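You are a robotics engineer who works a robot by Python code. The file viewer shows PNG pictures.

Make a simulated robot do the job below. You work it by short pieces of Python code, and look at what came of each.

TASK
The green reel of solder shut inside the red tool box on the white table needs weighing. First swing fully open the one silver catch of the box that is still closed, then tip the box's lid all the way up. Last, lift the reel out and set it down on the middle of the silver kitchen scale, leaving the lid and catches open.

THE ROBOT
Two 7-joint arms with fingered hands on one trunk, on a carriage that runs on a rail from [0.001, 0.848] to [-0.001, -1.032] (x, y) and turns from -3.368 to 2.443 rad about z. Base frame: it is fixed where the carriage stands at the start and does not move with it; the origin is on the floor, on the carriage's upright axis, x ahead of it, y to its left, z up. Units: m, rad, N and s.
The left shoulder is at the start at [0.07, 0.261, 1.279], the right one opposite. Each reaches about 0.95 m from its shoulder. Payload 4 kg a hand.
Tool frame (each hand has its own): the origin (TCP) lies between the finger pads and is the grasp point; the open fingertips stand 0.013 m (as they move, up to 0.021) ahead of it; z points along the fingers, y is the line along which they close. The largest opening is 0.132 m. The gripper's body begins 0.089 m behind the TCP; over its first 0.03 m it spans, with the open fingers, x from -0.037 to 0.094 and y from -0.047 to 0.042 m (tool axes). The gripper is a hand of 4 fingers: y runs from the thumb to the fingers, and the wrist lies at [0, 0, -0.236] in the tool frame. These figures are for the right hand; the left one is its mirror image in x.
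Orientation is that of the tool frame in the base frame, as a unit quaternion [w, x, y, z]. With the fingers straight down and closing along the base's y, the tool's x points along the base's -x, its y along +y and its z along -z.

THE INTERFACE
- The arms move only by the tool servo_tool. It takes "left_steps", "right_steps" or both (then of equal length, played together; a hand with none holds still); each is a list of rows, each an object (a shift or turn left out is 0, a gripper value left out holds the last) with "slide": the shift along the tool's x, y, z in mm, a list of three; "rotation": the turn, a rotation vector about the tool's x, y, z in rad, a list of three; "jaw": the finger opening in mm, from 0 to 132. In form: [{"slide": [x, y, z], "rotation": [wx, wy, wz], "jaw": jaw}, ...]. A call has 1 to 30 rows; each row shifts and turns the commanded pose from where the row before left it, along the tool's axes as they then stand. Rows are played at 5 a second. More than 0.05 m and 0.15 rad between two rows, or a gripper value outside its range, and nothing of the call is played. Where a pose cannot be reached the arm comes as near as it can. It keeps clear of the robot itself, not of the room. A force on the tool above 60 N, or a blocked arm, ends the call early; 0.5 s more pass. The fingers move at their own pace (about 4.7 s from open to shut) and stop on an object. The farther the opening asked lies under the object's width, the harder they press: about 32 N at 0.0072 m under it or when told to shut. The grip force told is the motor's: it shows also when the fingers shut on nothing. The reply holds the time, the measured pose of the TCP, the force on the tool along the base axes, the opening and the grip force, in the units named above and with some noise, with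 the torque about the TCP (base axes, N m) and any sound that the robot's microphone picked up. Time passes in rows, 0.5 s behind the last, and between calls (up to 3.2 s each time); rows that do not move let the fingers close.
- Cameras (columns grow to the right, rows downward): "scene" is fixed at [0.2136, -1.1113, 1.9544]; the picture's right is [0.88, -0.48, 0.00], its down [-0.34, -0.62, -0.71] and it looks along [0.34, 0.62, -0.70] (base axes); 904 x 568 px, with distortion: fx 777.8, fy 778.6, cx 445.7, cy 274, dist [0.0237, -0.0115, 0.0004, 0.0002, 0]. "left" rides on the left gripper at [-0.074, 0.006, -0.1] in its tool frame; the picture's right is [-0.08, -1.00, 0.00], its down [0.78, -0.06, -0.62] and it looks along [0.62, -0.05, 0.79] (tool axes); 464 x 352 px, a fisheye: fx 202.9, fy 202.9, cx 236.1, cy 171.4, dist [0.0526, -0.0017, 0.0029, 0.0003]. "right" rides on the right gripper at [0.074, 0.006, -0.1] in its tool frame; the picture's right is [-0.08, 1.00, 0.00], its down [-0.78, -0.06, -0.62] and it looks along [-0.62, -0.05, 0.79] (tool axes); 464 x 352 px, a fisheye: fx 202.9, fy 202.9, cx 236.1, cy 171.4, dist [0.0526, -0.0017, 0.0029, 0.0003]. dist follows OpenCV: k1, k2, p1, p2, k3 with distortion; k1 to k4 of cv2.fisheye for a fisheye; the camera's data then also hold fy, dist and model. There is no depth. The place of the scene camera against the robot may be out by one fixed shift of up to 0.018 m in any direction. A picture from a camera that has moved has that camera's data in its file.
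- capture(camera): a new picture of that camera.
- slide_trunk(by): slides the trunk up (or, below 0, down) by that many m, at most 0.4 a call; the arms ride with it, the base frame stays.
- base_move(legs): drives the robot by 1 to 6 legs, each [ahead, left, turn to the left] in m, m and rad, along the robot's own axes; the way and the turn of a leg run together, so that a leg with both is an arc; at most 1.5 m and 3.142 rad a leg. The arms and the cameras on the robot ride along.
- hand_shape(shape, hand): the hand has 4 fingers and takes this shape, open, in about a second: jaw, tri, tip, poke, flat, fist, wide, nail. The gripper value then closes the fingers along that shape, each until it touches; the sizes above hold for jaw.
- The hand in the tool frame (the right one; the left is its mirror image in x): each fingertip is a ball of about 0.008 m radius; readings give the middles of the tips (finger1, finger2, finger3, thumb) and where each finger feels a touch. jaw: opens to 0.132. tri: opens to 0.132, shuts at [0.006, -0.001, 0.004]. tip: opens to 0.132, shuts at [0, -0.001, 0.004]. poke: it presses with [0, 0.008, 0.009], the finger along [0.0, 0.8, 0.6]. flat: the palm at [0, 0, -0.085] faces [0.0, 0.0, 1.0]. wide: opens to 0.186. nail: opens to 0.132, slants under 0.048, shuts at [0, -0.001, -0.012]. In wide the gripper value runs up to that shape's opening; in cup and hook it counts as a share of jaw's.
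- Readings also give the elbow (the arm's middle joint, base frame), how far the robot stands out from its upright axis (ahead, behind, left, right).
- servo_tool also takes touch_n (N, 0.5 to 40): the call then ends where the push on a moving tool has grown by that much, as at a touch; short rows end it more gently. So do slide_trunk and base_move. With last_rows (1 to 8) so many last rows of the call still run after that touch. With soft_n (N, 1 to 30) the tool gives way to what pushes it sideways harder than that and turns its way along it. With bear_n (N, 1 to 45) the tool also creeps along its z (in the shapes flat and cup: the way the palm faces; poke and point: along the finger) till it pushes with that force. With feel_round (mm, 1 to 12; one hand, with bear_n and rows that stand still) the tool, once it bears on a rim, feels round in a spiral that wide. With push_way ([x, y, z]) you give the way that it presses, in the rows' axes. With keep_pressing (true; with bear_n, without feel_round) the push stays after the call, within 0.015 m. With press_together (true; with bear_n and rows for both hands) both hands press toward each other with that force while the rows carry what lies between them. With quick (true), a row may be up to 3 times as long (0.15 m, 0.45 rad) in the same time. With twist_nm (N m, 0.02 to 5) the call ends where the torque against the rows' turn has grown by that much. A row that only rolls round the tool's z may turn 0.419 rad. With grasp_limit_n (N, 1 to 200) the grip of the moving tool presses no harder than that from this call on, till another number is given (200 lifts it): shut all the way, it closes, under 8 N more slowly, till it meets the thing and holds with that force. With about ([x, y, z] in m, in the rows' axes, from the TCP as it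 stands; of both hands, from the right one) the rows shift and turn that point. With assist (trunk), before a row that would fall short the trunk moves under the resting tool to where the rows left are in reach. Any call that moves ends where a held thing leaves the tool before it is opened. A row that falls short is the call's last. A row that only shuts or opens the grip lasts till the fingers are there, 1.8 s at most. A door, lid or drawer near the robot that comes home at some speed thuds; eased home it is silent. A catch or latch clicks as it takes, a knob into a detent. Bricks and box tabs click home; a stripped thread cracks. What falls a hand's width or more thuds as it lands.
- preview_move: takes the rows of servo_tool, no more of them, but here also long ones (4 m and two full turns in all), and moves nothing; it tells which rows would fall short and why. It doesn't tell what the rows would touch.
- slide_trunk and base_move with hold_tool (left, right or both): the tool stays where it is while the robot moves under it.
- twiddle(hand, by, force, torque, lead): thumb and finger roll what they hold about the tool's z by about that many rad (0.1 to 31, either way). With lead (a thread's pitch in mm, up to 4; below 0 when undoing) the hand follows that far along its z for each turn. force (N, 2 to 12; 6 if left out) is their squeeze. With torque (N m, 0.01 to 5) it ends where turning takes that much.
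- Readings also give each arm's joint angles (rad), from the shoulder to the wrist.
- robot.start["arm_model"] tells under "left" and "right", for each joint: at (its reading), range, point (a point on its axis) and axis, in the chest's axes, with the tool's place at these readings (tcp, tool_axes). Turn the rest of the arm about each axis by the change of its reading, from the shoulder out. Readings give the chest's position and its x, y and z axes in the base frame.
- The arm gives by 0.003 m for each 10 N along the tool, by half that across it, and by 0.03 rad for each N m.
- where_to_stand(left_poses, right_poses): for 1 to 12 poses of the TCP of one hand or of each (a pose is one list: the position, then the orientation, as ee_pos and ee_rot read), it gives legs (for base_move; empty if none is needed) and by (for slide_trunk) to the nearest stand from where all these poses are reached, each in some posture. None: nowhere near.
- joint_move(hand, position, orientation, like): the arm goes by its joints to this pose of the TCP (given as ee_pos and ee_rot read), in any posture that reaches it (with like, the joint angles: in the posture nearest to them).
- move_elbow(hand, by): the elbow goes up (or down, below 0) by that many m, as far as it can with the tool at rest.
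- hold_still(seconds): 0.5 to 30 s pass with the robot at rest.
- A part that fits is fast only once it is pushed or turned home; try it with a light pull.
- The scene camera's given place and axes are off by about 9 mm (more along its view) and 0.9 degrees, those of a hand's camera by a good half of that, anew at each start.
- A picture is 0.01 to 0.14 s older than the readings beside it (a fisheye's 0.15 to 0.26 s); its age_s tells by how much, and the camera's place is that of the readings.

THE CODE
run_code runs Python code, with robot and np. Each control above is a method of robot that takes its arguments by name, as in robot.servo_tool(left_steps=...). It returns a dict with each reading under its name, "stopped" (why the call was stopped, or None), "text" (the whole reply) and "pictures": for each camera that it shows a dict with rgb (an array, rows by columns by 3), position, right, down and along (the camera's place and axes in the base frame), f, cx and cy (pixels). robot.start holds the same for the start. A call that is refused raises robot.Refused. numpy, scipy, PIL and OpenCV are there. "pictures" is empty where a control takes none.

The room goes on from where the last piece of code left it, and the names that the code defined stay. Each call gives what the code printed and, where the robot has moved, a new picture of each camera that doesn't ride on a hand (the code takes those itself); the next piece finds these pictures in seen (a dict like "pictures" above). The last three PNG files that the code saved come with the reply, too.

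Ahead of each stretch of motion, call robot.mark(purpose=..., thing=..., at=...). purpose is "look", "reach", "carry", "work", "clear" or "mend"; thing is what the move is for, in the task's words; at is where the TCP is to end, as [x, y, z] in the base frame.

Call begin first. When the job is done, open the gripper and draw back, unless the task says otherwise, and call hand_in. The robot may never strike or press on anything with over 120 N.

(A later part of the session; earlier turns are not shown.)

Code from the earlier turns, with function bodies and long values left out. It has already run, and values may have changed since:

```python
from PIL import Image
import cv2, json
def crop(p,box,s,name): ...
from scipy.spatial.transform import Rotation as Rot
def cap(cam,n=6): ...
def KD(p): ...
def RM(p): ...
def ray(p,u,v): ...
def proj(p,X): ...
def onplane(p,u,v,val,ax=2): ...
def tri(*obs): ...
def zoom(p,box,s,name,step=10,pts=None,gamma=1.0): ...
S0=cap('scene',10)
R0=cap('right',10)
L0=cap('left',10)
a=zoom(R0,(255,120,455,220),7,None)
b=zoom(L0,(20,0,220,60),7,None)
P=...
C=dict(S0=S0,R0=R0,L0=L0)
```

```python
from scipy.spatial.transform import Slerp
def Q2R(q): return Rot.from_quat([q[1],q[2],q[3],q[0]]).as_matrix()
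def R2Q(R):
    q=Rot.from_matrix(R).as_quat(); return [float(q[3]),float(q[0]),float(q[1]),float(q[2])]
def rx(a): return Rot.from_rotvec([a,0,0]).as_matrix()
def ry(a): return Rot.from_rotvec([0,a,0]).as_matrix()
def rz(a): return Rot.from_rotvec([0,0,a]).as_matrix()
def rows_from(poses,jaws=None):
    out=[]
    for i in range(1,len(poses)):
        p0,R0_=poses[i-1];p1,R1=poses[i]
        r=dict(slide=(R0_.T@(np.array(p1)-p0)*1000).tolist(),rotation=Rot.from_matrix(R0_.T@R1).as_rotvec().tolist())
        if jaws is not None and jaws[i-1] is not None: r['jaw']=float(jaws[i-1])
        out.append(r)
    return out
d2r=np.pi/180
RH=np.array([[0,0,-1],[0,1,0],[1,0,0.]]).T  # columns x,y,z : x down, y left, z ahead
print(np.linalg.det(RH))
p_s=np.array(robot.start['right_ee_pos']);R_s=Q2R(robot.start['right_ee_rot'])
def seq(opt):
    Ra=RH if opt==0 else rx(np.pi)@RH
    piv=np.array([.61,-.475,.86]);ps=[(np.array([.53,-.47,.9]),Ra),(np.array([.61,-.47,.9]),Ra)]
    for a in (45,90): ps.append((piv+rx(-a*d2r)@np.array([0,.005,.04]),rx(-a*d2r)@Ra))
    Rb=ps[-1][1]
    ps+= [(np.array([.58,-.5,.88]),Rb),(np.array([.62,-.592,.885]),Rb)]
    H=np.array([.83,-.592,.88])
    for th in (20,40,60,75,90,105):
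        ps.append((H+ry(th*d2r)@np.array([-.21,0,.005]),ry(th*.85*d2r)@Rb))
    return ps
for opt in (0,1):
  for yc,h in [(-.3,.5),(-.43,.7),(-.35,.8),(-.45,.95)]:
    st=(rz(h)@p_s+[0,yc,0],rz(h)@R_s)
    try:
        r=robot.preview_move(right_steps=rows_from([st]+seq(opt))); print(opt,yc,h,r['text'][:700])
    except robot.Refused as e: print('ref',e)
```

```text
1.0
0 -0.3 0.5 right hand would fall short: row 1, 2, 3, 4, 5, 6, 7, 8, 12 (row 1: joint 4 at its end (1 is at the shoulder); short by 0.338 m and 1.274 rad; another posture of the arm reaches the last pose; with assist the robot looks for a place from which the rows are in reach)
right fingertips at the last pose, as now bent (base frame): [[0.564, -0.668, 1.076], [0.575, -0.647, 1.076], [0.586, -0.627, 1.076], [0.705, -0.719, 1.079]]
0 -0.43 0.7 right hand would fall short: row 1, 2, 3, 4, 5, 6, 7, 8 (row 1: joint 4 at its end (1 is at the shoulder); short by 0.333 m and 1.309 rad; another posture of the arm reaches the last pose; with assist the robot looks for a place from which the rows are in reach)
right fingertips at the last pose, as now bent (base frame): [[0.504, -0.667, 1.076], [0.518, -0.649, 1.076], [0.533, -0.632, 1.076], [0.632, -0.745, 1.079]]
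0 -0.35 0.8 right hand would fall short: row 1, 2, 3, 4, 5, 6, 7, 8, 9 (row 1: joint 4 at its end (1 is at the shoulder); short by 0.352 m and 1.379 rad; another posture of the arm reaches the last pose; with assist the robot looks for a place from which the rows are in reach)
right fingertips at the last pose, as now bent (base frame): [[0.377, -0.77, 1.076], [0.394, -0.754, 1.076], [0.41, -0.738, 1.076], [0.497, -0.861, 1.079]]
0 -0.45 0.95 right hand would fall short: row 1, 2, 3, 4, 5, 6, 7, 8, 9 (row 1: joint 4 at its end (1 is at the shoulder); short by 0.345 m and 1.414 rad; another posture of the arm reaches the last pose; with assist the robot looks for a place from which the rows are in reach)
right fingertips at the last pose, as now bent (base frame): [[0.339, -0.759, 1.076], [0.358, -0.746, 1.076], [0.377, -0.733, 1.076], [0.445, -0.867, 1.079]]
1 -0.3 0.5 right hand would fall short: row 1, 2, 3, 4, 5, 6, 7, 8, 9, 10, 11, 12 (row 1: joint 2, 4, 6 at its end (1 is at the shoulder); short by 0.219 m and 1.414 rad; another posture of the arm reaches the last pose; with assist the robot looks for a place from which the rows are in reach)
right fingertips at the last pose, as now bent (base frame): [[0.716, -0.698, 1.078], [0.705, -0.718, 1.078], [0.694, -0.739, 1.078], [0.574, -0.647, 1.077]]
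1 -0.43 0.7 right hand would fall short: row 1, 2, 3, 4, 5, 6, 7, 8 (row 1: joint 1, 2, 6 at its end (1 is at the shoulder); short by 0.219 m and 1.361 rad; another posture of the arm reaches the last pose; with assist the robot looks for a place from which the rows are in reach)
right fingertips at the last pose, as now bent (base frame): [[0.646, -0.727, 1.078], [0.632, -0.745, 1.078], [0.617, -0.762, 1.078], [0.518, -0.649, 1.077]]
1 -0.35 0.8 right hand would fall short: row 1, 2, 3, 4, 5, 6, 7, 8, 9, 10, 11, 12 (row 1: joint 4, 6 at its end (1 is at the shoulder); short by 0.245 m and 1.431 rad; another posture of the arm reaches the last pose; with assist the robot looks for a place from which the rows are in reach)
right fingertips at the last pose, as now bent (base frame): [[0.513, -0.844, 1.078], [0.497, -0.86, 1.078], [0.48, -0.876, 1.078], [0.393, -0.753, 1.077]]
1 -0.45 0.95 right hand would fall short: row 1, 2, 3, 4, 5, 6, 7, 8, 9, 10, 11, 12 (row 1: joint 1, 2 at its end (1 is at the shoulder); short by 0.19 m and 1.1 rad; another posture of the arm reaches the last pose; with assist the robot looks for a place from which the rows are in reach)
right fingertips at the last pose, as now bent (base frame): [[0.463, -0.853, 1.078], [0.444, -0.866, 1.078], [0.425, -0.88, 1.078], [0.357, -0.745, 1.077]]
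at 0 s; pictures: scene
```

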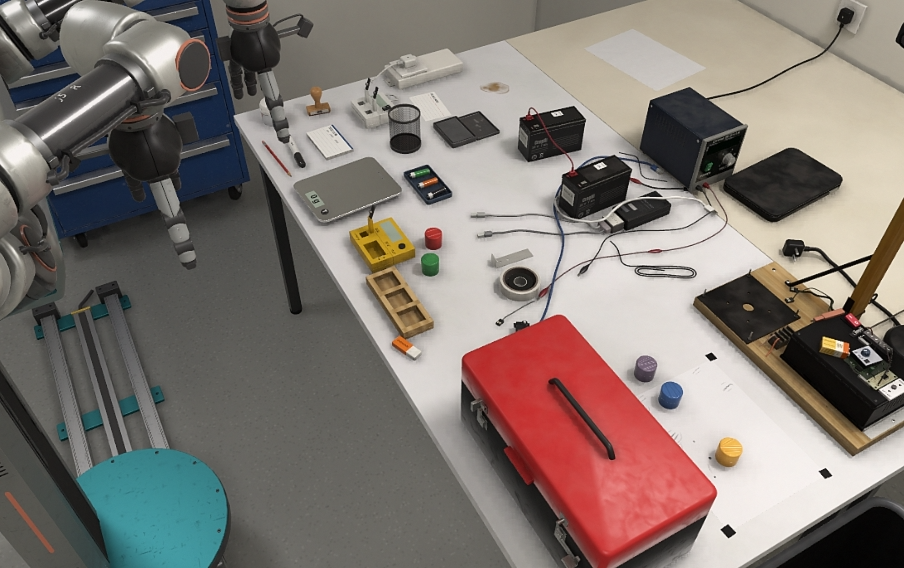

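```python
from scipy.optimize import least_squares
AM=robot.start['arm_model']
def rodr(a,t):
    K=np.array([[0,-a[2],a[1]],[a[2],0,-a[0]],[-a[1],a[0],0]]);return np.eye(3)+np.sin(t)*K+(1-np.cos(t))*K@K
AMn={h:{k:np.array(v,float) for k,v in m.items()} for h,m in AM.items()}
for m in AMn.values():
    m['axis']/=np.linalg.norm(m['axis'],axis=1)[:,None]; m['R']=Rot.from_matrix(m['tool_axes'].T).as_matrix()
def fk(q,h='right'):
    m=AMn[h];R=np.eye(3);t=np.zeros(3);pts=[];axs=[]
    for i in range(7):
        a=m['axis'][i];p=m['point'][i]
        pts.append(R@p+t);axs.append(R@a)
        Ri=rodr(a,q[i]-m['at'][i]); t=t+R@(p-Ri@p); R=R@Ri
    return R@m['tcp']+t,R@m['R'],np.array(pts),np.array(axs)
def ik(p,R,q0,h='right',it=60,center=0.0):
    q=np.array(q0,float);lo,hi=AMn[h]['range'].T
    for i in range(it):
        pp,RR,pts,axs=fk(q,h)
        e=np.r_[p-pp,.3*Rot.from_matrix(R@RR.T).as_rotvec()]
        J=np.vstack([np.cross(axs,pp-pts).T,.3*axs.T])
        Ji=J.T@np.linalg.inv(J@J.T+1e-4*np.eye(6))
        g=np.exp(-(q-lo)/.25)-np.exp(-(hi-q)/.25)
        dq=Ji@e+center*(np.eye(7)-Ji@J)@g*(i<it-5)
        n=np.abs(dq).max()
        if n>.25:dq*=.25/n
        q=np.clip(q+dq,lo,hi)
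        if n<1e-4:break
    return q,np.linalg.norm(e),min((q-lo).min(),(hi-q).min())
q_s=np.array(robot.start['right_joint angles'])
pp,RR,pts,axs=fk(q_s);print(pp,np.linalg.norm(pts[3]-pts[1]),np.linalg.norm(pts[5]-pts[3]),np.linalg.norm(pts[5]-pts[1]))
def toch(p,R,st):
    yc,h,zc=st; return rz(-h)@(np.array(p)-[0,yc,zc]),rz(-h)@R
def interp(a,b,n):
    rv=Rot.from_matrix(a[1].T@b[1]).as_rotvec()
    return [(a[0]+(b[0]-a[0])*s,a[1]@Rot.from_rotvec(rv*s).as_matrix()) for s in np.arange(1,n+1)/n]
rng=np.random.default_rng(0)
for opt in (0,1):
  for st in [(-.35,.6,1.28),(-.25,.7,1.28),(-.43,.7,1.28)]:
    ps=seq(opt);print(opt,st)
    for q0 in ([0,1,0,2,0,0,0],[0,1.5,0,2,0,-1,2],[0,1.5,0,2,-2,1,2],[0,1.5,0,2,2,-1,-2],[0,1.5,0,2,2,1,2]):
        q,e,m=ik(*toch(*ps[0],st),q0,it=150,center=.3);qa=q.copy();mm=m;ee=e
        for i in range(1,len(ps)):
            for pz in interp(ps[i-1],ps[i],3):
                q,e,m=ik(*toch(*pz,st),q,it=15,center=.3);mm=min(m,mm);ee=max(e,ee)
        print('  ',qa.round(2),q.round(2),round(mm,2),round(ee,3))
```

```text
[ 0.2738 -0.3055  0.0296] 0.373894347794716 0.3343529711671284 0.3374987497243395
0 (-0.35, 0.6, 1.28)
   [-0.6  -0.4   0.25  2.26  0.5   0.1  -2.36] [-1.07  2.22  0.63  0.93  2.13 -1.34 -2.73] 0.0 0.133
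   [-0.55  0.63 -0.51  1.95 -1.49 -1.31  0.42] [-1.07  2.22  0.63  0.93  2.13 -1.34 -2.73] 0.06 0.0
   [ 0.63  1.22 -1.79  2.51 -2.86  2.01  3.  ] [ 1.64  1.01 -1.54  0.47 -1.63  1.63  0.06] 0.0 0.507
   [-1.15  2.05  0.16  2.42  0.62  2.01 -3.  ] [-1.07  2.22  0.63  0.93  2.13 -1.34 -2.73] 0.0 0.719
   [-0.74  0.02  0.01  2.35  1.65  0.61  3.  ] [ 1.77  0.34  1.76  0.96  1.28  1.46 -0.67] 0.0 0.378
0 (-0.25, 0.7, 1.28)
   [-0.73 -0.4   0.48  2.26  0.52  0.15 -2.05] [-0.9   1.94  0.54  0.89  1.99 -1.41 -2.9 ] 0.0 0.04
   [-0.84  0.97 -0.51  1.96 -1.36 -1.61  0.78] [-0.94  2.05 -0.11  0.52 -0.45  1.37 -0.25] 0.21 0.0
   [ 0.79  1.68 -2.09  2.51 -2.86  1.9   3.  ] [-0.93  2.08 -0.25  0.54 -0.32  1.34 -0.28] 0.0 0.564
   [-0.79  1.07 -0.52  2.35  1.85  1.73 -2.7 ] [-0.9   1.94  0.54  0.89  2.   -1.41 -2.9 ] 0.0 0.25
   [-0.98  0.09  0.24  2.36  1.57  0.62  3.  ] [ 1.82  0.64  1.73  0.9   1.24  1.45 -0.81] 0.0 0.504
0 (-0.43, 0.7, 1.28)
   [-0.5   0.43 -0.48  1.91 -1.54 -1.31  0.31] [-0.95  2.15  0.54  1.1   2.09 -1.3  -2.56] 0.02 0.0
   [-0.49  0.44 -0.49  1.91 -1.54 -1.32  0.31] [-0.95  2.15  0.54  1.1   2.09 -1.3  -2.56] 0.02 0.0
   [ 0.7   1.05 -1.89  2.51 -2.86  2.01  3.  ] [ 1.61  1.11 -1.49  0.67 -1.66  1.65  0.25] 0.0 0.515
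   [-1.15  2.1   0.21  2.41  0.56  2.01 -3.  ] [-0.95  2.16  0.54  1.1   2.09 -1.3  -2.57] 0.0 0.762
   [-0.63  0.21 -0.25  2.32  1.64  1.03  3.  ] [ 1.78  0.27  1.75  1.13  1.29  1.44 -0.67] 0.0 0.254
1 (-0.35, 0.6, 1.28)
   [-0.63  0.56 -0.35  2.35  1.76  1.22  0.03] [-1.05  2.24  0.56  0.92  2.19 -1.32  0.39] 0.0 0.146
   [-0.61  0.51 -0.38  1.95 -1.56 -1.17  3.  ] [-1.05  2.24  0.56  0.92  2.19 -1.32  0.39] 0.0 0.167
   [ 1.29 -0.05 -2.57  2.12 -2.36  2.01  1.95] [ 1.65  1.01 -1.59  0.47 -1.6   1.62 -3.  ] 0.0 0.256
   [-1.15  2.57  0.01  2.47  0.78 -2.01 -0.37] [-1.15  2.22  0.45  0.54 -0.76  1.4  -3.  ] 0.0 0.412
   [-0.58  0.66 -0.44  2.34  1.79  1.34  0.05] [-1.05  2.24  0.56  0.92  2.19 -1.32  0.39] 0.0 0.146
1 (-0.25, 0.7, 1.28)
   [-0.99  0.11  0.22  2.36  1.57  0.65  0.31] [ 1.02  0.97  0.55  0.77  2.86  1.99 -3.  ] 0.0 0.51
   [-0.75 -0.4   0.48  2.29  0.69  0.14  0.94] [-0.87  1.98  0.42  0.88  2.09 -1.37  0.21] 0.0 0.004
   [ 1.11  0.1  -2.57  2.21 -2.29  2.01  2.29] [ 1.52  1.25 -1.14  0.41 -1.93  1.69 -3.  ] 0.0 0.388
   [-0.82  0.99 -0.55  1.96 -1.35 -1.64 -2.35] [ 1.48  1.24 -1.05  0.41 -1.98  1.7  -3.  ] 0.0 0.136
   [-0.85  1.02 -0.43  2.35  1.83  1.67  0.43] [-0.86  1.99  0.4   0.87  2.11 -1.37  0.21] 0.0 0.005
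1 (-0.43, 0.7, 1.28)
   [-0.53  0.45 -0.44  2.32  1.72  1.32 -0.08] [ 1.05  0.69  0.47  0.97  2.86  2.01 -3.  ] 0.0 0.255
   [-0.52  0.4  -0.44  1.91 -1.57 -1.27  3.  ] [-0.94  2.17  0.5   1.1   2.13 -1.29  0.56] 0.0 0.133
   [ 1.32 -0.06 -2.57  2.03 -2.26  2.01  1.88] [ 1.63  1.11 -1.53  0.67 -1.63  1.64 -2.89] 0.0 0.206
   [-0.41  0.55 -0.64  1.91 -1.45 -1.46 -2.82] [-1.03  2.15  0.39  0.72 -0.83  1.35 -2.97] 0.0 0.318
   [-0.53  0.46 -0.44  2.32  1.72  1.32 -0.07] [ 1.05  0.69  0.47  0.97  2.86  2.01 -3.  ] 0.0 0.255
at 0 s; pictures: none, as the robot has not moved
```

```python
RB=rx(-np.pi/2)@RH   # z ahead, y down, x to the right
print(RB)
def seq2():
    ps=[(np.array([.53,-.49,.88]),RB),(np.array([.61,-.49,.88]),RB),(np.array([.61,-.43,.84]),RB),(np.array([.58,-.45,.86]),RB),(np.array([.58,-.592,.885]),RB),(np.array([.62,-.592,.885]),RB)]
    H=np.array([.83,-.592,.88])
    for th in (15,30,45,60,75,90,105):
        ps.append((H+ry(th*d2r)@np.array([-.21,0,.005]),ry(th*.8*d2r)@RB))
    return ps
res={}
for st in [(-.35,.6,1.28),(-.25,.7,1.28),(-.35,.7,1.28),(-.45,.6,1.28),(-.55,.7,1.28),(-.35,.6,1.36),(-.25,.7,1.36),(-.45,.6,1.36),(-.35,.6,1.42)]:
    ps=seq2()
    q,e,m=ik(*toch(*ps[0],st),[-.5,.8,-.4,2.2,1.6,1.2,1.6],it=150,center=.3);qa=q.copy();mm=m;ee=e
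    for i in range(1,len(ps)):
        for pz in interp(ps[i-1],ps[i],2):
            q,e,m=ik(*toch(*pz,st),q,it=15,center=.2);mm=min(m,mm);ee=max(e,ee)
    print(st,qa.round(2),q.round(2),round(mm,2),round(ee,3))
    path=[fk(q_s+(qa-q_s)*s)[:2] for s in np.linspace(0,1,11)]
    res[st]=(qa,path)
    r=robot.preview_move(right_steps=rows_from(path+[toch(*p,st) for p in ps[1:]]));print('   ',r['text'].split('\n')[0][:250])
qa,path=res[(-.35,.6,1.28)]
for p,R in path: print(rz(.6)@p+[0,-.35,1.28],rz(.6)@R[:,2])
print(r.keys())
```

```text
[[ 0.  0.  1.]
 [-1.  0.  0.]
 [-0. -1.  0.]]
(-0.35, 0.6, 1.28) [-0.6   0.68 -0.45  2.29  1.77  1.34  1.71] [ 1.63  0.24  1.56  1.15  1.59  1.52 -0.79] 0.0 0.415
    right hand would fall short: row 17, 18, 19, 20, 21, 22 (row 17: joint 1, 5 at its end (1 is at the shoulder); short by 0.018 m and 0.07 rad; another posture of the arm reaches the last pose; with assist the robot looks for a place from which the row
(-0.25, 0.7, 1.28) [-0.85  1.03 -0.46  2.27  1.82  1.67  2.08] [-0.82  2.29 -0.34  0.91  2.86 -1.06  3.  ] 0.0 0.039
    right hand would fall short: row 20, 21, 22 (row 20: joint 5, 7 at its end (1 is at the shoulder); short by 0.055 m and 0.209 rad; another posture of the arm reaches the last pose; with assist the robot looks for a place from which the rows are in re
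(-0.35, 0.7, 1.28) [-0.72  0.69 -0.38  2.3   1.74  1.41  1.77] [ 1.69  0.33  1.61  1.25  1.52  1.47 -0.88] 0.0 0.42
    right hand would fall short: row 17, 18, 19, 20, 21, 22 (row 17: joint 1, 4, 5 at its end (1 is at the shoulder); short by 0.02 m and 0.087 rad; another posture of the arm reaches the last pose; with assist the robot looks for a place from which the 
(-0.45, 0.6, 1.28) [-0.42  0.44 -0.53  2.22  1.72  1.28  1.51] [ 1.57  0.08  1.46  1.17  1.68  1.58 -0.65] 0.0 0.185
    right hand would fall short: row 17, 18, 19, 20, 21, 22 (row 17: joint 4, 5 at its end (1 is at the shoulder); short by 0.018 m and 0.07 rad; another posture of the arm reaches the last pose; with assist the robot looks for a place from which the row
(-0.55, 0.7, 1.28) [-0.3   0.27 -0.57  2.12  1.66  1.33  1.41] [ 1.54  0.04  1.42  1.22  1.71  1.61 -0.55] 0.0 0.05
    right hand would fall short: row 18, 19, 20, 21, 22 (row 18: joint 4, 5 at its end (1 is at the shoulder); short by 0.053 m and 0.209 rad; another posture of the arm reaches the last pose; with assist the robot looks for a place from which the rows a
(-0.35, 0.6, 1.36) [-0.53  0.57 -0.49  2.01  1.66  1.28  1.89] [-1.12  2.53 -0.12  0.92  2.86 -0.93  3.  ] 0.0 0.136
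    right hand would fall short: row 18, 19, 20, 21, 22 (row 18: joint 1, 5 at its end (1 is at the shoulder); short by 0.048 m and 0.192 rad; another posture of the arm reaches the last pose; with assist the robot looks for a place from which the rows a
(-0.25, 0.7, 1.36) [-0.76  0.79 -0.45  2.    1.71  1.48  2.17] [-0.99  2.24 -0.23  0.9   2.86 -0.94  3.  ] 0.0 0.038
    right hand would fall short: row 20, 21, 22 (row 20: joint 5, 7 at its end (1 is at the shoulder); short by 0.046 m and 0.175 rad; another posture of the arm reaches the last pose; with assist the robot looks for a place from which the rows are in re
(-0.45, 0.6, 1.36) [-0.37  0.39 -0.58  1.94  1.63  1.27  1.72] [ 1.38  0.1   1.41  1.16  1.88  1.57 -0.62] 0.0 0.175
    right hand would fall short: row 18, 19, 20, 21, 22 (row 18: joint 5 at its end (1 is at the shoulder); short by 0.052 m and 0.192 rad; another posture of the arm reaches the last pose; with assist the robot looks for a place from which the rows are 
(-0.35, 0.6, 1.42) [-0.46  0.49 -0.53  1.77  1.57  1.26  2.03] [-1.15  2.51 -0.07  0.9   2.86 -0.84  3.  ] 0.0 0.163
    right hand would fall short: row 18, 19, 20, 21, 22 (row 18: joint 5 at its end (1 is at the shoulder); short by 0.035 m and 0.14 rad; another posture of the arm reaches the last pose; with assist the robot looks for a place from which the rows are i
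[ 0.3984 -0.4476  1.3096] [ 0.0028  0.0016 -1.    ]
[ 0.3543 -0.4285  1.3051] [-0.4211  0.1474 -0.8949]
[ 0.3308 -0.4147  1.3287] [-0.7529  0.2715 -0.5995]
[ 0.3396 -0.4086  1.364 ] [-0.9155  0.361  -0.1775]
[ 0.3826 -0.4115  1.3904] [-0.87    0.4072  0.2782]
[ 0.4511 -0.4229  1.3891] [-0.6248  0.4065  0.6666]
[ 0.5277 -0.441   1.3474] [-0.2346  0.3611  0.9025]
[ 0.5907 -0.4622  1.2629] [0.2136 0.2796 0.936 ]
[ 0.6196 -0.4815  1.1441] [0.6213 0.1775 0.7633]
[ 0.6006 -0.4928  1.0088] [0.9016 0.076  0.4259]
[ 0.53 -0.49  0.88] [ 1.     -0.      0.0001]
dict_keys(['stopped', 'text', 'right hand would fall short', 'right fingertips at the last pose, as now bent (base frame)', 'pictures'])
at 0 s; pictures: scene
```

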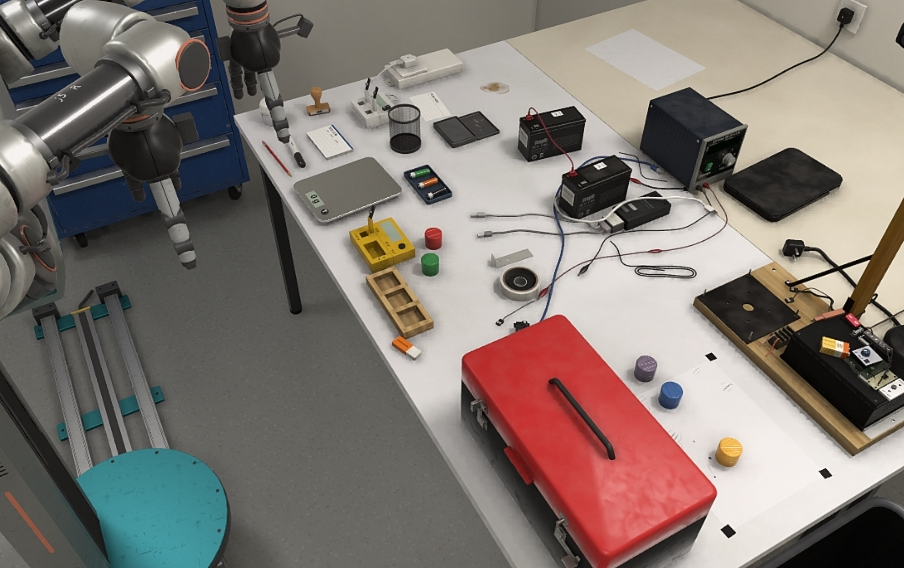

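```python
res={}
for st in [(-.35,.6,1.28),(-.25,.7,1.28),(-.35,.7,1.28),(-.45,.6,1.28),(-.55,.7,1.28),(-.35,.5,1.28),(-.35,.6,1.2),(-.45,.6,1.2)]:
    ps=seq2()
    q,e,m=ik(*toch(*ps[0],st),[-.55,.63,-.5,1.95,-1.5,-1.3,-1.1],it=150,center=.3);qa=q.copy()
    print(st,qa.round(2))
    path=[fk(q_s+(qa-q_s)*s)[:2] for s in np.linspace(0,1,11)]
    res[st]=(qa,path)
    r=robot.preview_move(right_steps=rows_from(path+[toch(*p,st) for p in ps[1:]]));print('   ',r['text'].split('\n')[0][:250])
qa,path=res[(-.35,.6,1.28)]
for p,R in path: print(rz(.6)@p+[0,-.35,1.28],rz(.6)@R[:,2],rz(.6)@R[:,1])
```

```text
(-0.35, 0.6, 1.28) [-0.57  0.66 -0.51  1.89 -1.5  -1.32 -1.05]
    every row is in reach
(-0.25, 0.7, 1.28) [-0.83  0.98 -0.55  1.88 -1.35 -1.63 -0.69]
    every row is in reach
(-0.35, 0.7, 1.28) [-0.69  0.66 -0.44  1.9  -1.49 -1.39 -1.  ]
    every row is in reach
(-0.45, 0.6, 1.28) [-0.38  0.43 -0.59  1.81 -1.54 -1.28 -1.25]
    every row is in reach
(-0.55, 0.7, 1.28) [-0.26  0.27 -0.61  1.71 -1.56 -1.35 -1.34]
    every row is in reach
(-0.35, 0.5, 1.28) [-0.46  0.65 -0.58  1.86 -1.49 -1.26 -1.1 ]
    every row is in reach
(-0.35, 0.6, 1.2) [-0.64  0.72 -0.45  2.15 -1.42 -1.34 -1.24]
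    every row is in reach
(-0.45, 0.6, 1.2) [-0.4   0.44 -0.56  2.07 -1.47 -1.28 -1.49]
    right hand would fall short: row 17, 18, 19 (row 17: joint 4 at its end (1 is at the shoulder); short by 0.011 m and 0.052 rad; another posture of the arm reaches the last pose; with assist the robot looks for a place from which the rows are in reach
[ 0.3984 -0.4476  1.3096] [ 0.0028  0.0016 -1.    ] [-0.5628  0.8266 -0.0002]
[ 0.4534 -0.3911  1.2796] [-0.0228  0.3164 -0.9483] [-0.763   0.6075  0.221 ]
[ 0.5086 -0.3442  1.2529] [-0.0069  0.5813 -0.8137] [-0.8877  0.3711  0.2727]
[ 0.5636 -0.3127  1.2236] [ 0.0672  0.7716 -0.6326] [-0.9604  0.2218  0.1684]
[ 0.6146 -0.2995  1.1867] [ 0.1985  0.8743 -0.4429] [-0.978   0.2064 -0.031 ]
[ 0.6553 -0.3046  1.1399] [ 0.3705  0.8872 -0.2749] [-0.9168  0.3019 -0.2614]
[ 0.6789 -0.3262  1.0842] [ 0.5582  0.8166 -0.1468] [-0.7611  0.4335 -0.4824]
[ 0.6799 -0.3604  1.0239] [ 0.7347  0.6754 -0.0634] [-0.5284  0.5112 -0.6778]
[ 0.655  -0.4025  0.9652] [ 0.8769  0.4802 -0.0193] [-0.2746  0.4677 -0.8401]
[ 0.6042 -0.4473  0.9152] [ 0.9685  0.2491 -0.0028] [-0.0761  0.2851 -0.9555]
[ 0.53 -0.49  0.88] [1. 0. 0.] [ 0.  0. -1.]
at 0 s; pictures: scene
```

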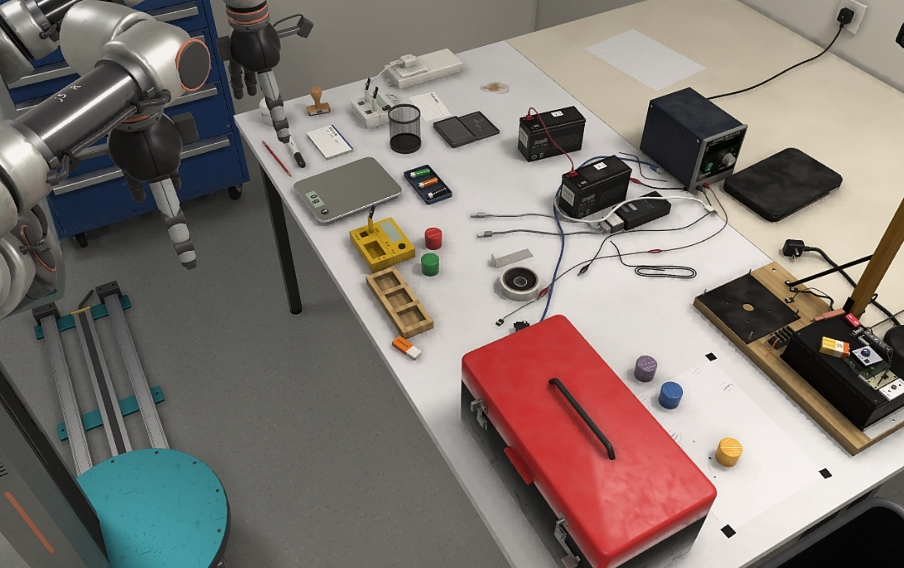

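```python
ps=seq2()
r=robot.where_to_stand(right_poses=[list(map(float,p))+R2Q(R) for p,R in ps[1:]]);print(r['text'][:400])
def bez(a,b,c,n):
    rv=Rot.from_matrix(a[1].T@c[1]).as_rotvec()
    return [((1-s)**2*a[0]+2*s*(1-s)*np.array(b)+s*s*c[0],a[1]@Rot.from_rotvec(rv*s).as_matrix()) for s in np.arange(0,n+1)/n]
H=np.array([.83,-.592,.88])
for st in [(-.38,.7,1.28),(-.3,.7,1.28)]:
  a=(rz(st[1])@p_s+[0,st[0],0],rz(st[1])@R_s)
  for b in [(.5,-.45,1.1),(.62,-.45,1.05),(.65,-.4,1.0),(.7,-.35,1.0),(.68,-.25,1.05)]:
    path=bez(a,b,(np.array([.54,-.49,.89]),RB),10)
    ex=[(H+ry(112*d2r)@np.array([-.21,0,.005]),ry(92*d2r)@RB)]
    r=robot.preview_move(right_steps=rows_from(path+ps[1:]+ex));print(st,b,r['text'].split('\n')[0][:200])
```

```text
legs: [[-0.0002, -0.3006, 0.0], [0.0, 0.0, 0.524]]
by: 0.0
(-0.38, 0.7, 1.28) (0.5, -0.45, 1.1) right hand would fall short: row 3, 4, 5, 6, 7, 8, 9, 10, 11, 12, 13, 14, 15, 16, 17, 18, 19, 23 (row 3: joint 4 at its end (1 is at the shoulder); short by 0.009 m and 0.035 rad; another posture of t
(-0.38, 0.7, 1.28) (0.62, -0.45, 1.05) right hand would fall short: row 4, 5, 6, 7, 8, 9, 10, 11, 12, 13, 14, 15, 16, 17, 18, 20 (row 4: joint 2, 4 at its end (1 is at the shoulder); short by 0.005 m and 0.017 rad; another posture of the a
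(-0.38, 0.7, 1.28) (0.65, -0.4, 1.0) right hand would fall short: row 7, 8, 9, 10, 11, 12, 13, 14, 15, 16, 17, 18, 20 (row 7: joint 1, 4, 7 at its end (1 is at the shoulder); short by 0.032 m and 0.157 rad; another posture of the arm rea
(-0.38, 0.7, 1.28) (0.7, -0.35, 1.0) right hand would fall short: row 7, 8, 9, 10, 11, 12, 13, 14, 15, 16, 17, 18, 19, 20 (row 7: joint 1, 2, 7 at its end (1 is at the shoulder); short by 0.024 m and 0.105 rad; another posture of the arm
(-0.38, 0.7, 1.28) (0.68, -0.25, 1.05) right hand would fall short: row 7, 8, 9, 10, 11, 12, 13, 14, 15, 16, 17, 18, 19, 20 (row 7: joint 1, 2 at its end (1 is at the shoulder); short by 0.032 m and 0.14 rad; another posture of the arm rea
(-0.3, 0.7, 1.28) (0.5, -0.45, 1.1) right hand would fall short: row 3, 4, 5, 6, 7, 8, 9, 10, 11, 12, 13, 14, 15, 16, 17, 18, 19, 23 (row 3: joint 4 at its end (1 is at the shoulder); short by 0.028 m and 0.105 rad; another posture of t
(-0.3, 0.7, 1.28) (0.62, -0.45, 1.05) right hand would fall short: row 4, 5, 6, 7, 8, 9, 10, 11, 12, 13, 14, 15, 16, 17, 18, 20, 21, 22, 23 (row 4: joint 4 at its end (1 is at the shoulder); short by 0.048 m and 0.157 rad; another posture
(-0.3, 0.7, 1.28) (0.65, -0.4, 1.0) right hand would fall short: row 4, 5, 6, 7, 8, 9, 10, 11, 12, 13, 14, 15, 16, 17, 18, 20, 21, 22, 23 (row 4: joint 2, 4 at its end (1 is at the shoulder); short by 0.019 m and 0.07 rad; another postu
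(-0.3, 0.7, 1.28) (0.7, -0.35, 1.0) right hand would fall short: row 7, 8, 9, 10, 11, 12, 13, 14, 15, 16, 17, 18, 19, 20, 21, 22, 23 (row 7: joint 1, 4, 7 at its end (1 is at the shoulder); short by 0.017 m and 0.07 rad; another posture
(-0.3, 0.7, 1.28) (0.68, -0.25, 1.05) right hand would fall short: row 7, 8, 9, 10, 11, 12, 13, 14, 15, 16, 17, 18, 19, 20, 21, 22, 23 (row 7: joint 1, 4, 7 at its end (1 is at the shoulder); short by 0.016 m and 0.07 rad; another posture
at 0 s; pictures: scene
```

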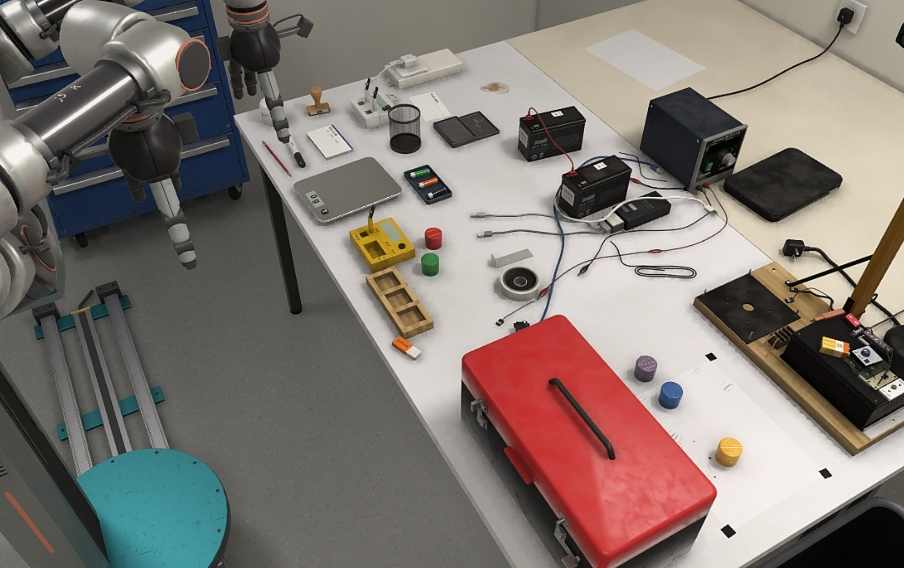

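```python
st=(-.38,.65,1.28)
goal=(np.array([.54,-.49,.89]),RB)
qa,e,m=ik(*toch(*goal,st),[-.55,.63,-.5,1.95,-1.5,-1.3,-1.1],it=150,center=.3)
def tow(p,R,st): return rz(st[1])@p+[0,st[0],st[2]],rz(st[1])@R
def jpath(d,n,q0,q1,st):
    return [tow(*fk(q0+(q1-q0)*s+4*s*(1-s)*d[:7]+10*s*(1-s)*(s-.5)*d[7:])[:2],st) for s in np.linspace(0,1,n+1)]
def cost(d,w):
    pa=jpath(d,14,q_s,qa,st);Pp=np.array([p for p,R in pa])
    rv=np.array([Rot.from_matrix(pa[i][1].T@pa[i+1][1]).as_rotvec() for i in range(14)])
    pen=np.maximum(0,Pp[:,0]-(.55+np.maximum(0,Pp[:,2]-.98)*.8))
    return np.r_[np.diff(Pp,axis=0).ravel(),.2*rv.ravel(),3*pen,w*d]
sol={}
for w in (.2,.1,.05,.03):
    d=least_squares(cost,np.zeros(14),args=(w,)).x; sol[w]=d
    path=jpath(d,14,q_s,qa,st)
    r=robot.preview_move(right_steps=rows_from(path+ps[1:]+ex));print(w,d.round(2),r['text'].split('\n')[0][:200])
    for p,R in path[::2]: print('   ',p,R[:,2],R[:,1])
```

```text
0.2 [-0.19  0.18 -0.19  0.09 -0.06  0.01  0.01 -0.12 -0.05 -0.06  0.01  0.01
 -0.04 -0.04] right hand would fall short: row 27 (row 27: joint 1 at its end (1 is at the shoulder); short by 0.005 m and 0.017 rad; another posture of the arm reaches the last pose; with assist the robot looks fo
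    [ 0.4028 -0.4575  1.3096] [ 0.0027  0.0017 -1.    ] [-0.6034  0.7974 -0.0002]
    [ 0.4703 -0.4012  1.2287] [-0.0453  0.2612 -0.9642] [-0.8408  0.5113  0.178 ]
    [ 0.516  -0.3589  1.1347] [-0.067   0.5174 -0.8531] [-0.9622  0.1926  0.1924]
    [ 0.5392 -0.3381  1.0412] [ 0.0135  0.7296 -0.6838] [-0.9999  0.0165 -0.0021]
    [ 0.5481 -0.3438  0.9629] [ 0.2358  0.8344 -0.4982] [-0.9403  0.0666 -0.3336]
    [ 0.5513 -0.3766  0.9101] [ 0.5598  0.7614 -0.327 ] [-0.7005  0.2239 -0.6777]
    [ 0.5506 -0.4304  0.8869] [ 0.8662  0.4718 -0.1644] [-0.3053  0.2394 -0.9217]
    [ 0.54 -0.49  0.89] [1. 0. 0.] [ 0.  0. -1.]
0.1 [-0.04  0.66 -0.56  0.29  0.18 -0.3   0.01 -0.22 -0.05 -0.05  0.04  0.13
 -0.19 -0.05] right hand would fall short: row 14, 27 (row 14: the arm would meet the robot's body; short by 0.008 m and 0.175 rad; another posture of the arm reaches the last pose; with assist the robot looks for 
    [ 0.4028 -0.4575  1.3096] [ 0.0027  0.0017 -1.    ] [-0.6034  0.7974 -0.0002]
    [ 0.4594 -0.4313  1.2232] [ 0.0304  0.1423 -0.9894] [-0.7827  0.6191  0.065 ]
    [ 0.5023 -0.4124  1.1374] [ 0.0626  0.3566 -0.9321] [-0.9239  0.3739  0.081 ]
    [ 0.5317 -0.4026  1.0581] [ 0.1606  0.557  -0.8148] [-0.9813  0.179  -0.071 ]
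    [ 0.5479 -0.4098  0.9871] [ 0.3468  0.6693 -0.6571] [-0.9238  0.1227 -0.3626]
    [ 0.5506 -0.4321  0.9317] [ 0.6045  0.6449 -0.4676] [-0.7108  0.1717 -0.6821]
    [ 0.5467 -0.4622  0.9011] [ 0.8724  0.4273 -0.2374] [-0.3445  0.1929 -0.9187]
    [ 0.54 -0.49  0.89] [1. 0. 0.] [ 0.  0. -1.]
0.05 [ 0.05  1.07 -0.77  0.59  0.47 -0.63 -0.12 -0.34 -0.17 -0.02  0.2   0.25
 -0.39 -0.07] right hand would fall short: row 6, 7, 8, 9, 10, 11, 12, 13, 14, 15, 16, 17, 18, 19, 20, 21 (row 6: joint 4 at its end (1 is at the shoulder); short by 0.008 m and 0.052 rad; another posture of the ar
    [ 0.4028 -0.4575  1.3096] [ 0.0027  0.0017 -1.    ] [-0.6034  0.7974 -0.0002]
    [ 0.446  -0.4576  1.2311] [ 0.1093  0.0437 -0.9931] [-0.72    0.6922 -0.0487]
    [ 0.4864 -0.4555  1.1636] [ 0.2386  0.2359 -0.942 ] [-0.8424  0.533  -0.0799]
    [ 0.5207 -0.4547  1.1086] [ 0.4084  0.3736 -0.8328] [-0.8868  0.3786 -0.2651]
    [ 0.539  -0.4679  1.0507] [ 0.5619  0.4123 -0.7172] [-0.8267  0.2508 -0.5036]
    [ 0.539  -0.4839  0.9887] [ 0.7097  0.4047 -0.5767] [-0.6801  0.1798 -0.7108]
    [ 0.5365 -0.4943  0.9388] [ 0.8991  0.2914 -0.3266] [-0.3907  0.1977 -0.899 ]
    [ 0.54 -0.49  0.89] [1. 0. 0.] [ 0.  0. -1.]
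0.03 [ 0.05  1.19 -0.8   0.69  0.56 -0.72 -0.16 -0.38 -0.23 -0.02  0.25  0.27
 -0.45 -0.07] right hand would fall short: row 5, 6, 7, 8, 9, 10, 11, 12, 13, 14, 15, 16, 17, 18, 19, 20, 21, 22 (row 5: joint 4 at its end (1 is at the shoulder); short by 0.015 m and 0.087 rad; another posture of
    [ 0.4028 -0.4575  1.3096] [ 0.0027  0.0017 -1.    ] [-0.6034  0.7974 -0.0002]
    [ 0.4383 -0.463   1.2347] [ 0.1347  0.0053 -0.9909] [-0.7033  0.705  -0.0918]
    [ 0.4772 -0.4633  1.1715] [ 0.2928  0.1862 -0.9379] [-0.8143  0.5627 -0.1425]
    [ 0.51   -0.4641  1.1228] [ 0.4745  0.301  -0.8272] [-0.8484  0.407  -0.3386]
    [ 0.5261 -0.4788  1.07  ] [ 0.6065  0.3215 -0.7272] [-0.795   0.2513 -0.552 ]
    [ 0.5275 -0.4945  1.0073] [ 0.7213  0.3264 -0.6109] [-0.6792  0.1603 -0.7163]
    [ 0.5299 -0.5029  0.9509] [ 0.8992  0.2474 -0.3607] [-0.4113  0.1974 -0.8899]
    [ 0.54 -0.49  0.89] [1. 0. 0.] [ 0.  0. -1.]
at 0 s; pictures: scene
```

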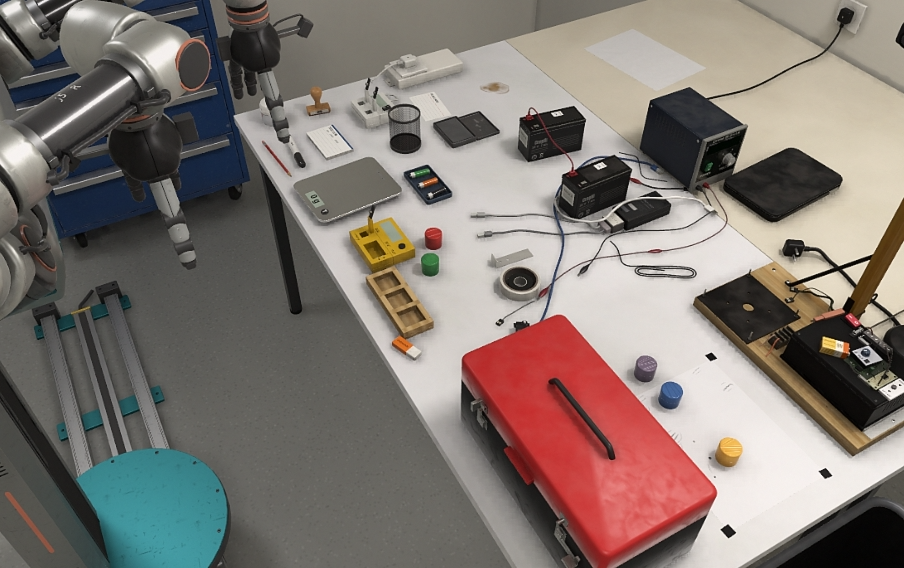

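```python
robot.mark(purpose='reach',thing='closed silver catch of the red tool box',at=[.61,-.49,.88])
r=robot.base_move(legs=[[0,-.39,0],[0,0,.66]]);print(r['text']);last=r
S1=cap('scene');R1=cap('right');L1=cap('left')
Image.fromarray(np.hstack([L1['rgb'],R1['rgb']])).resize((1856,704),Image.BICUBIC).save('h.png')
```

```text
t: 4.1
left_ee_pos: [0.3971, -0.1185, 1.2419]
left_ee_rot: [0.0, -0.328, 0.945, -0.002]
left_ft_force: [0.3, 0.9, 0.3]
left_moment: [-0.03, -0.01, -0.01]
left_width: 0.1319
left_gripper_force: 0.1
left_shape: jaw
left_fingertips: [[-0.0233, 0.0738, 0.0045], [0.0002, 0.0747, 0.0048], [0.0234, 0.0741, 0.0048], [0.0002, -0.0763, 0.0043]]
left_joint angles: [1.84, 0.145, -1.377, 1.379, -1.344, 1.841, -0.281]
left_elbow: [0.1619, 0.0942, 1.3847]
right_ee_pos: [0.4028, -0.4644, 1.3094]
right_ee_rot: [0.001, -0.326, 0.945, 0.0]
right_ft_force: [0.5, -0.1, 0.5]
right_moment: [0.02, 0.01, 0.01]
right_width: 0.1318
right_gripper_force: 0.1
right_shape: jaw
right_fingertips: [[0.0233, 0.0735, 0.0048], [0.0005, 0.0741, 0.0052], [-0.0221, 0.0739, 0.0049], [0.0001, -0.0745, 0.0034]]
right_joint angles: [0.262, 2.276, 0.276, 2.215, -0.691, 1.552, 2.215]
right_elbow: [0.3589, -0.7941, 1.5264]
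trunk travel left (down, up): [-0.757, 0.183]
robot x, y, heading: [-0.0013, -0.3924, 0.666]
stands out: [0.994, 0.62, 1.216, 0.742]
chest position: [-0.0011, -0.3937, 1.2792]
chest axes: [[0.7864, 0.6178, -0.0003], [-0.6178, 0.7864, -0.0009], [-0.0003, 0.0009, 1.0]]
at 4 s; pictures: scene, h.png
```

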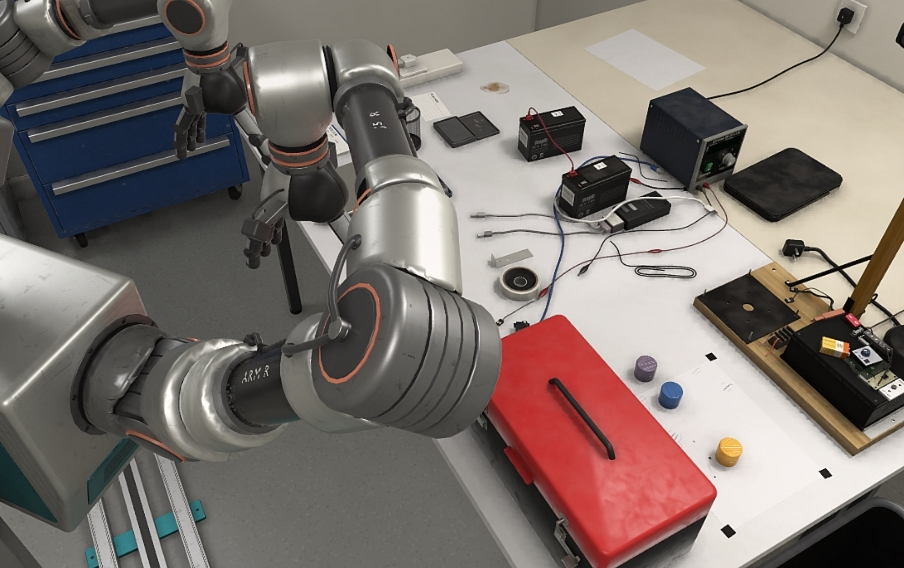

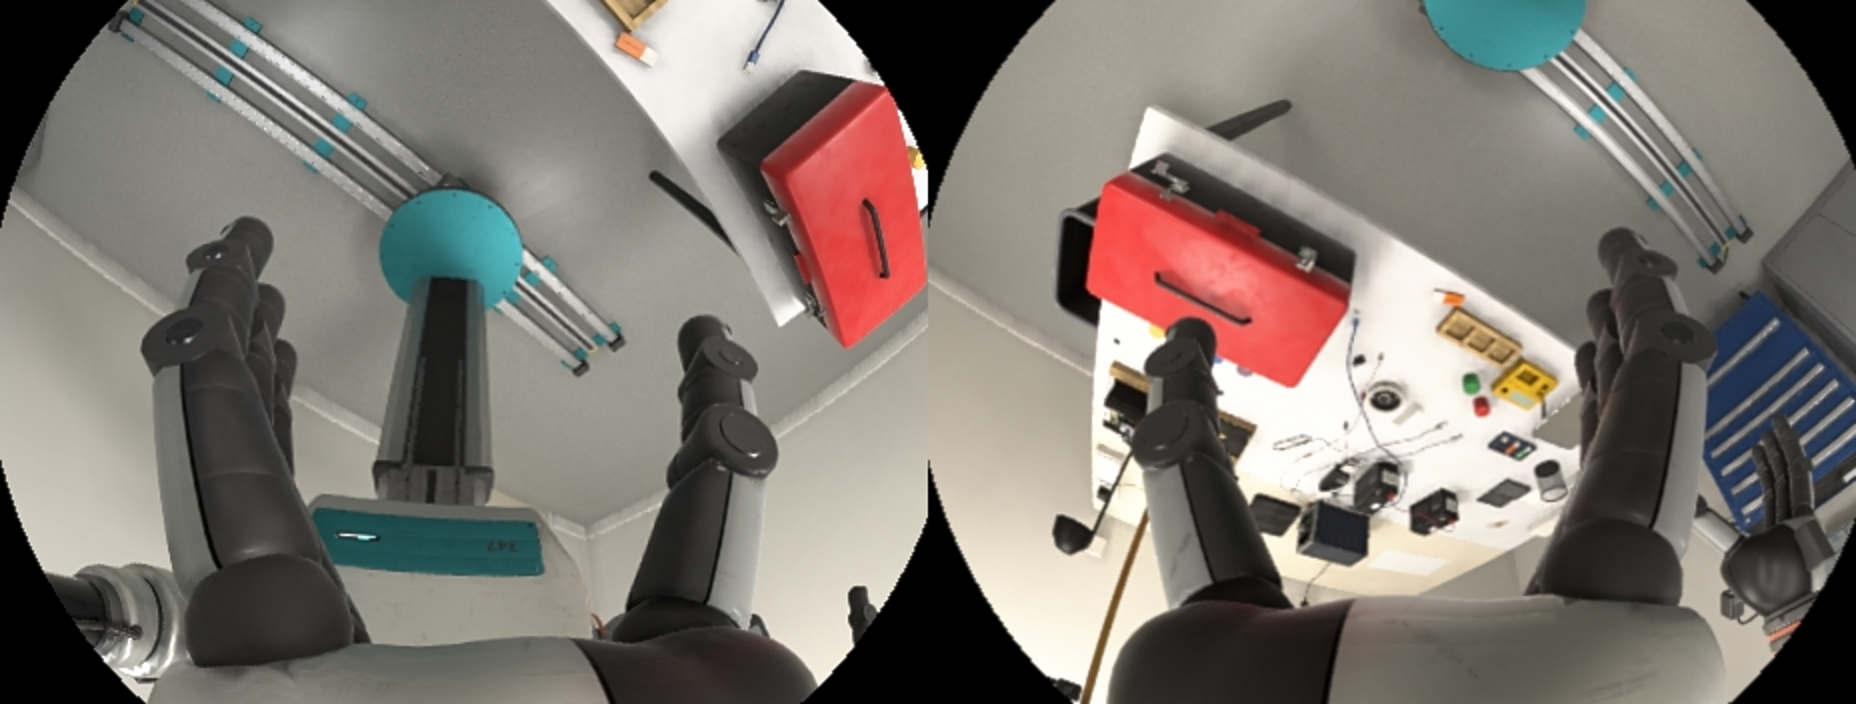

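```python
st=(-.393,.666,1.279)
def cur(r=None):
    r=r or last; return np.array(r['right_ee_pos']),Q2R(r['right_ee_rot'])
def show(r):
    print('\n'.join(l for l in r['text'].split('\n') if not l.startswith(('left_','chest a','stands','trunk','robot x'))))
def run(poses,jaws=None,quiet=False,**kw):
    global last,cmd
    r=robot.servo_tool(right_steps=rows_from(poses,jaws),**kw);last=r
    cmd=poses[-1] if r['stopped'] is None else cur(r)
    if not quiet: show(r)
    return r
goal=(np.array([.55,-.49,.885]),RB)
qa,e,m=ik(*toch(*goal,st),qa,it=150,center=.3)
d=least_squares(cost,sol[.2],args=(.2,)).x
path=jpath(d,26,q_s,qa,st);path[0]=cur();path[-1]=goal
rw=rows_from(path);print(max(np.linalg.norm(x['slide']) for x in rw),max(np.linalg.norm(x['rotation']) for x in rw))
t=robot.preview_move(right_steps=rows_from(path[::2]+ps[1:]))['text'].split('\n')[0];print(t)
t2=robot.preview_move(right_steps=rw)['text'].split('\n')[0];print(t2)
if 'every row' in t2:
    r=run(path[:22],[40]*21);print(r['pictures'].keys())
    R2=cap('right');zoom(R2,(0,0,464,352),3,'h.png',step=20)
```

```text
33.42455374463048 0.1699409867502644
every row is in reach
every row is in reach
t: 9.4
right_ee_pos: [0.5531, -0.4127, 0.884]
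right_ee_rot: [0.611, -0.593, 0.509, -0.129]
right_ft_force: [-0.4, 0.0, -0.1]
right_moment: [-0.02, 0.01, 0.01]
right_width: 0.0392
right_gripper_force: 0.1
right_shape: jaw
right_fingertips: [[0.0228, 0.0279, 0.0057], [-0.0002, 0.0279, 0.005], [-0.0228, 0.027, 0.0057], [0.0005, -0.029, 0.0039]]
right_joint angles: [-0.714, 0.347, 0.25, 2.101, -2.534, 0.091, 0.319]
right_elbow: [0.1349, -0.7898, 0.998]
right joints allow a turn about the tool's z of: [3.491, -3.665]
chest position: [-0.0008, -0.395, 1.2792]
dict_keys([])
at 9 s; pictures: scene, h.png
```

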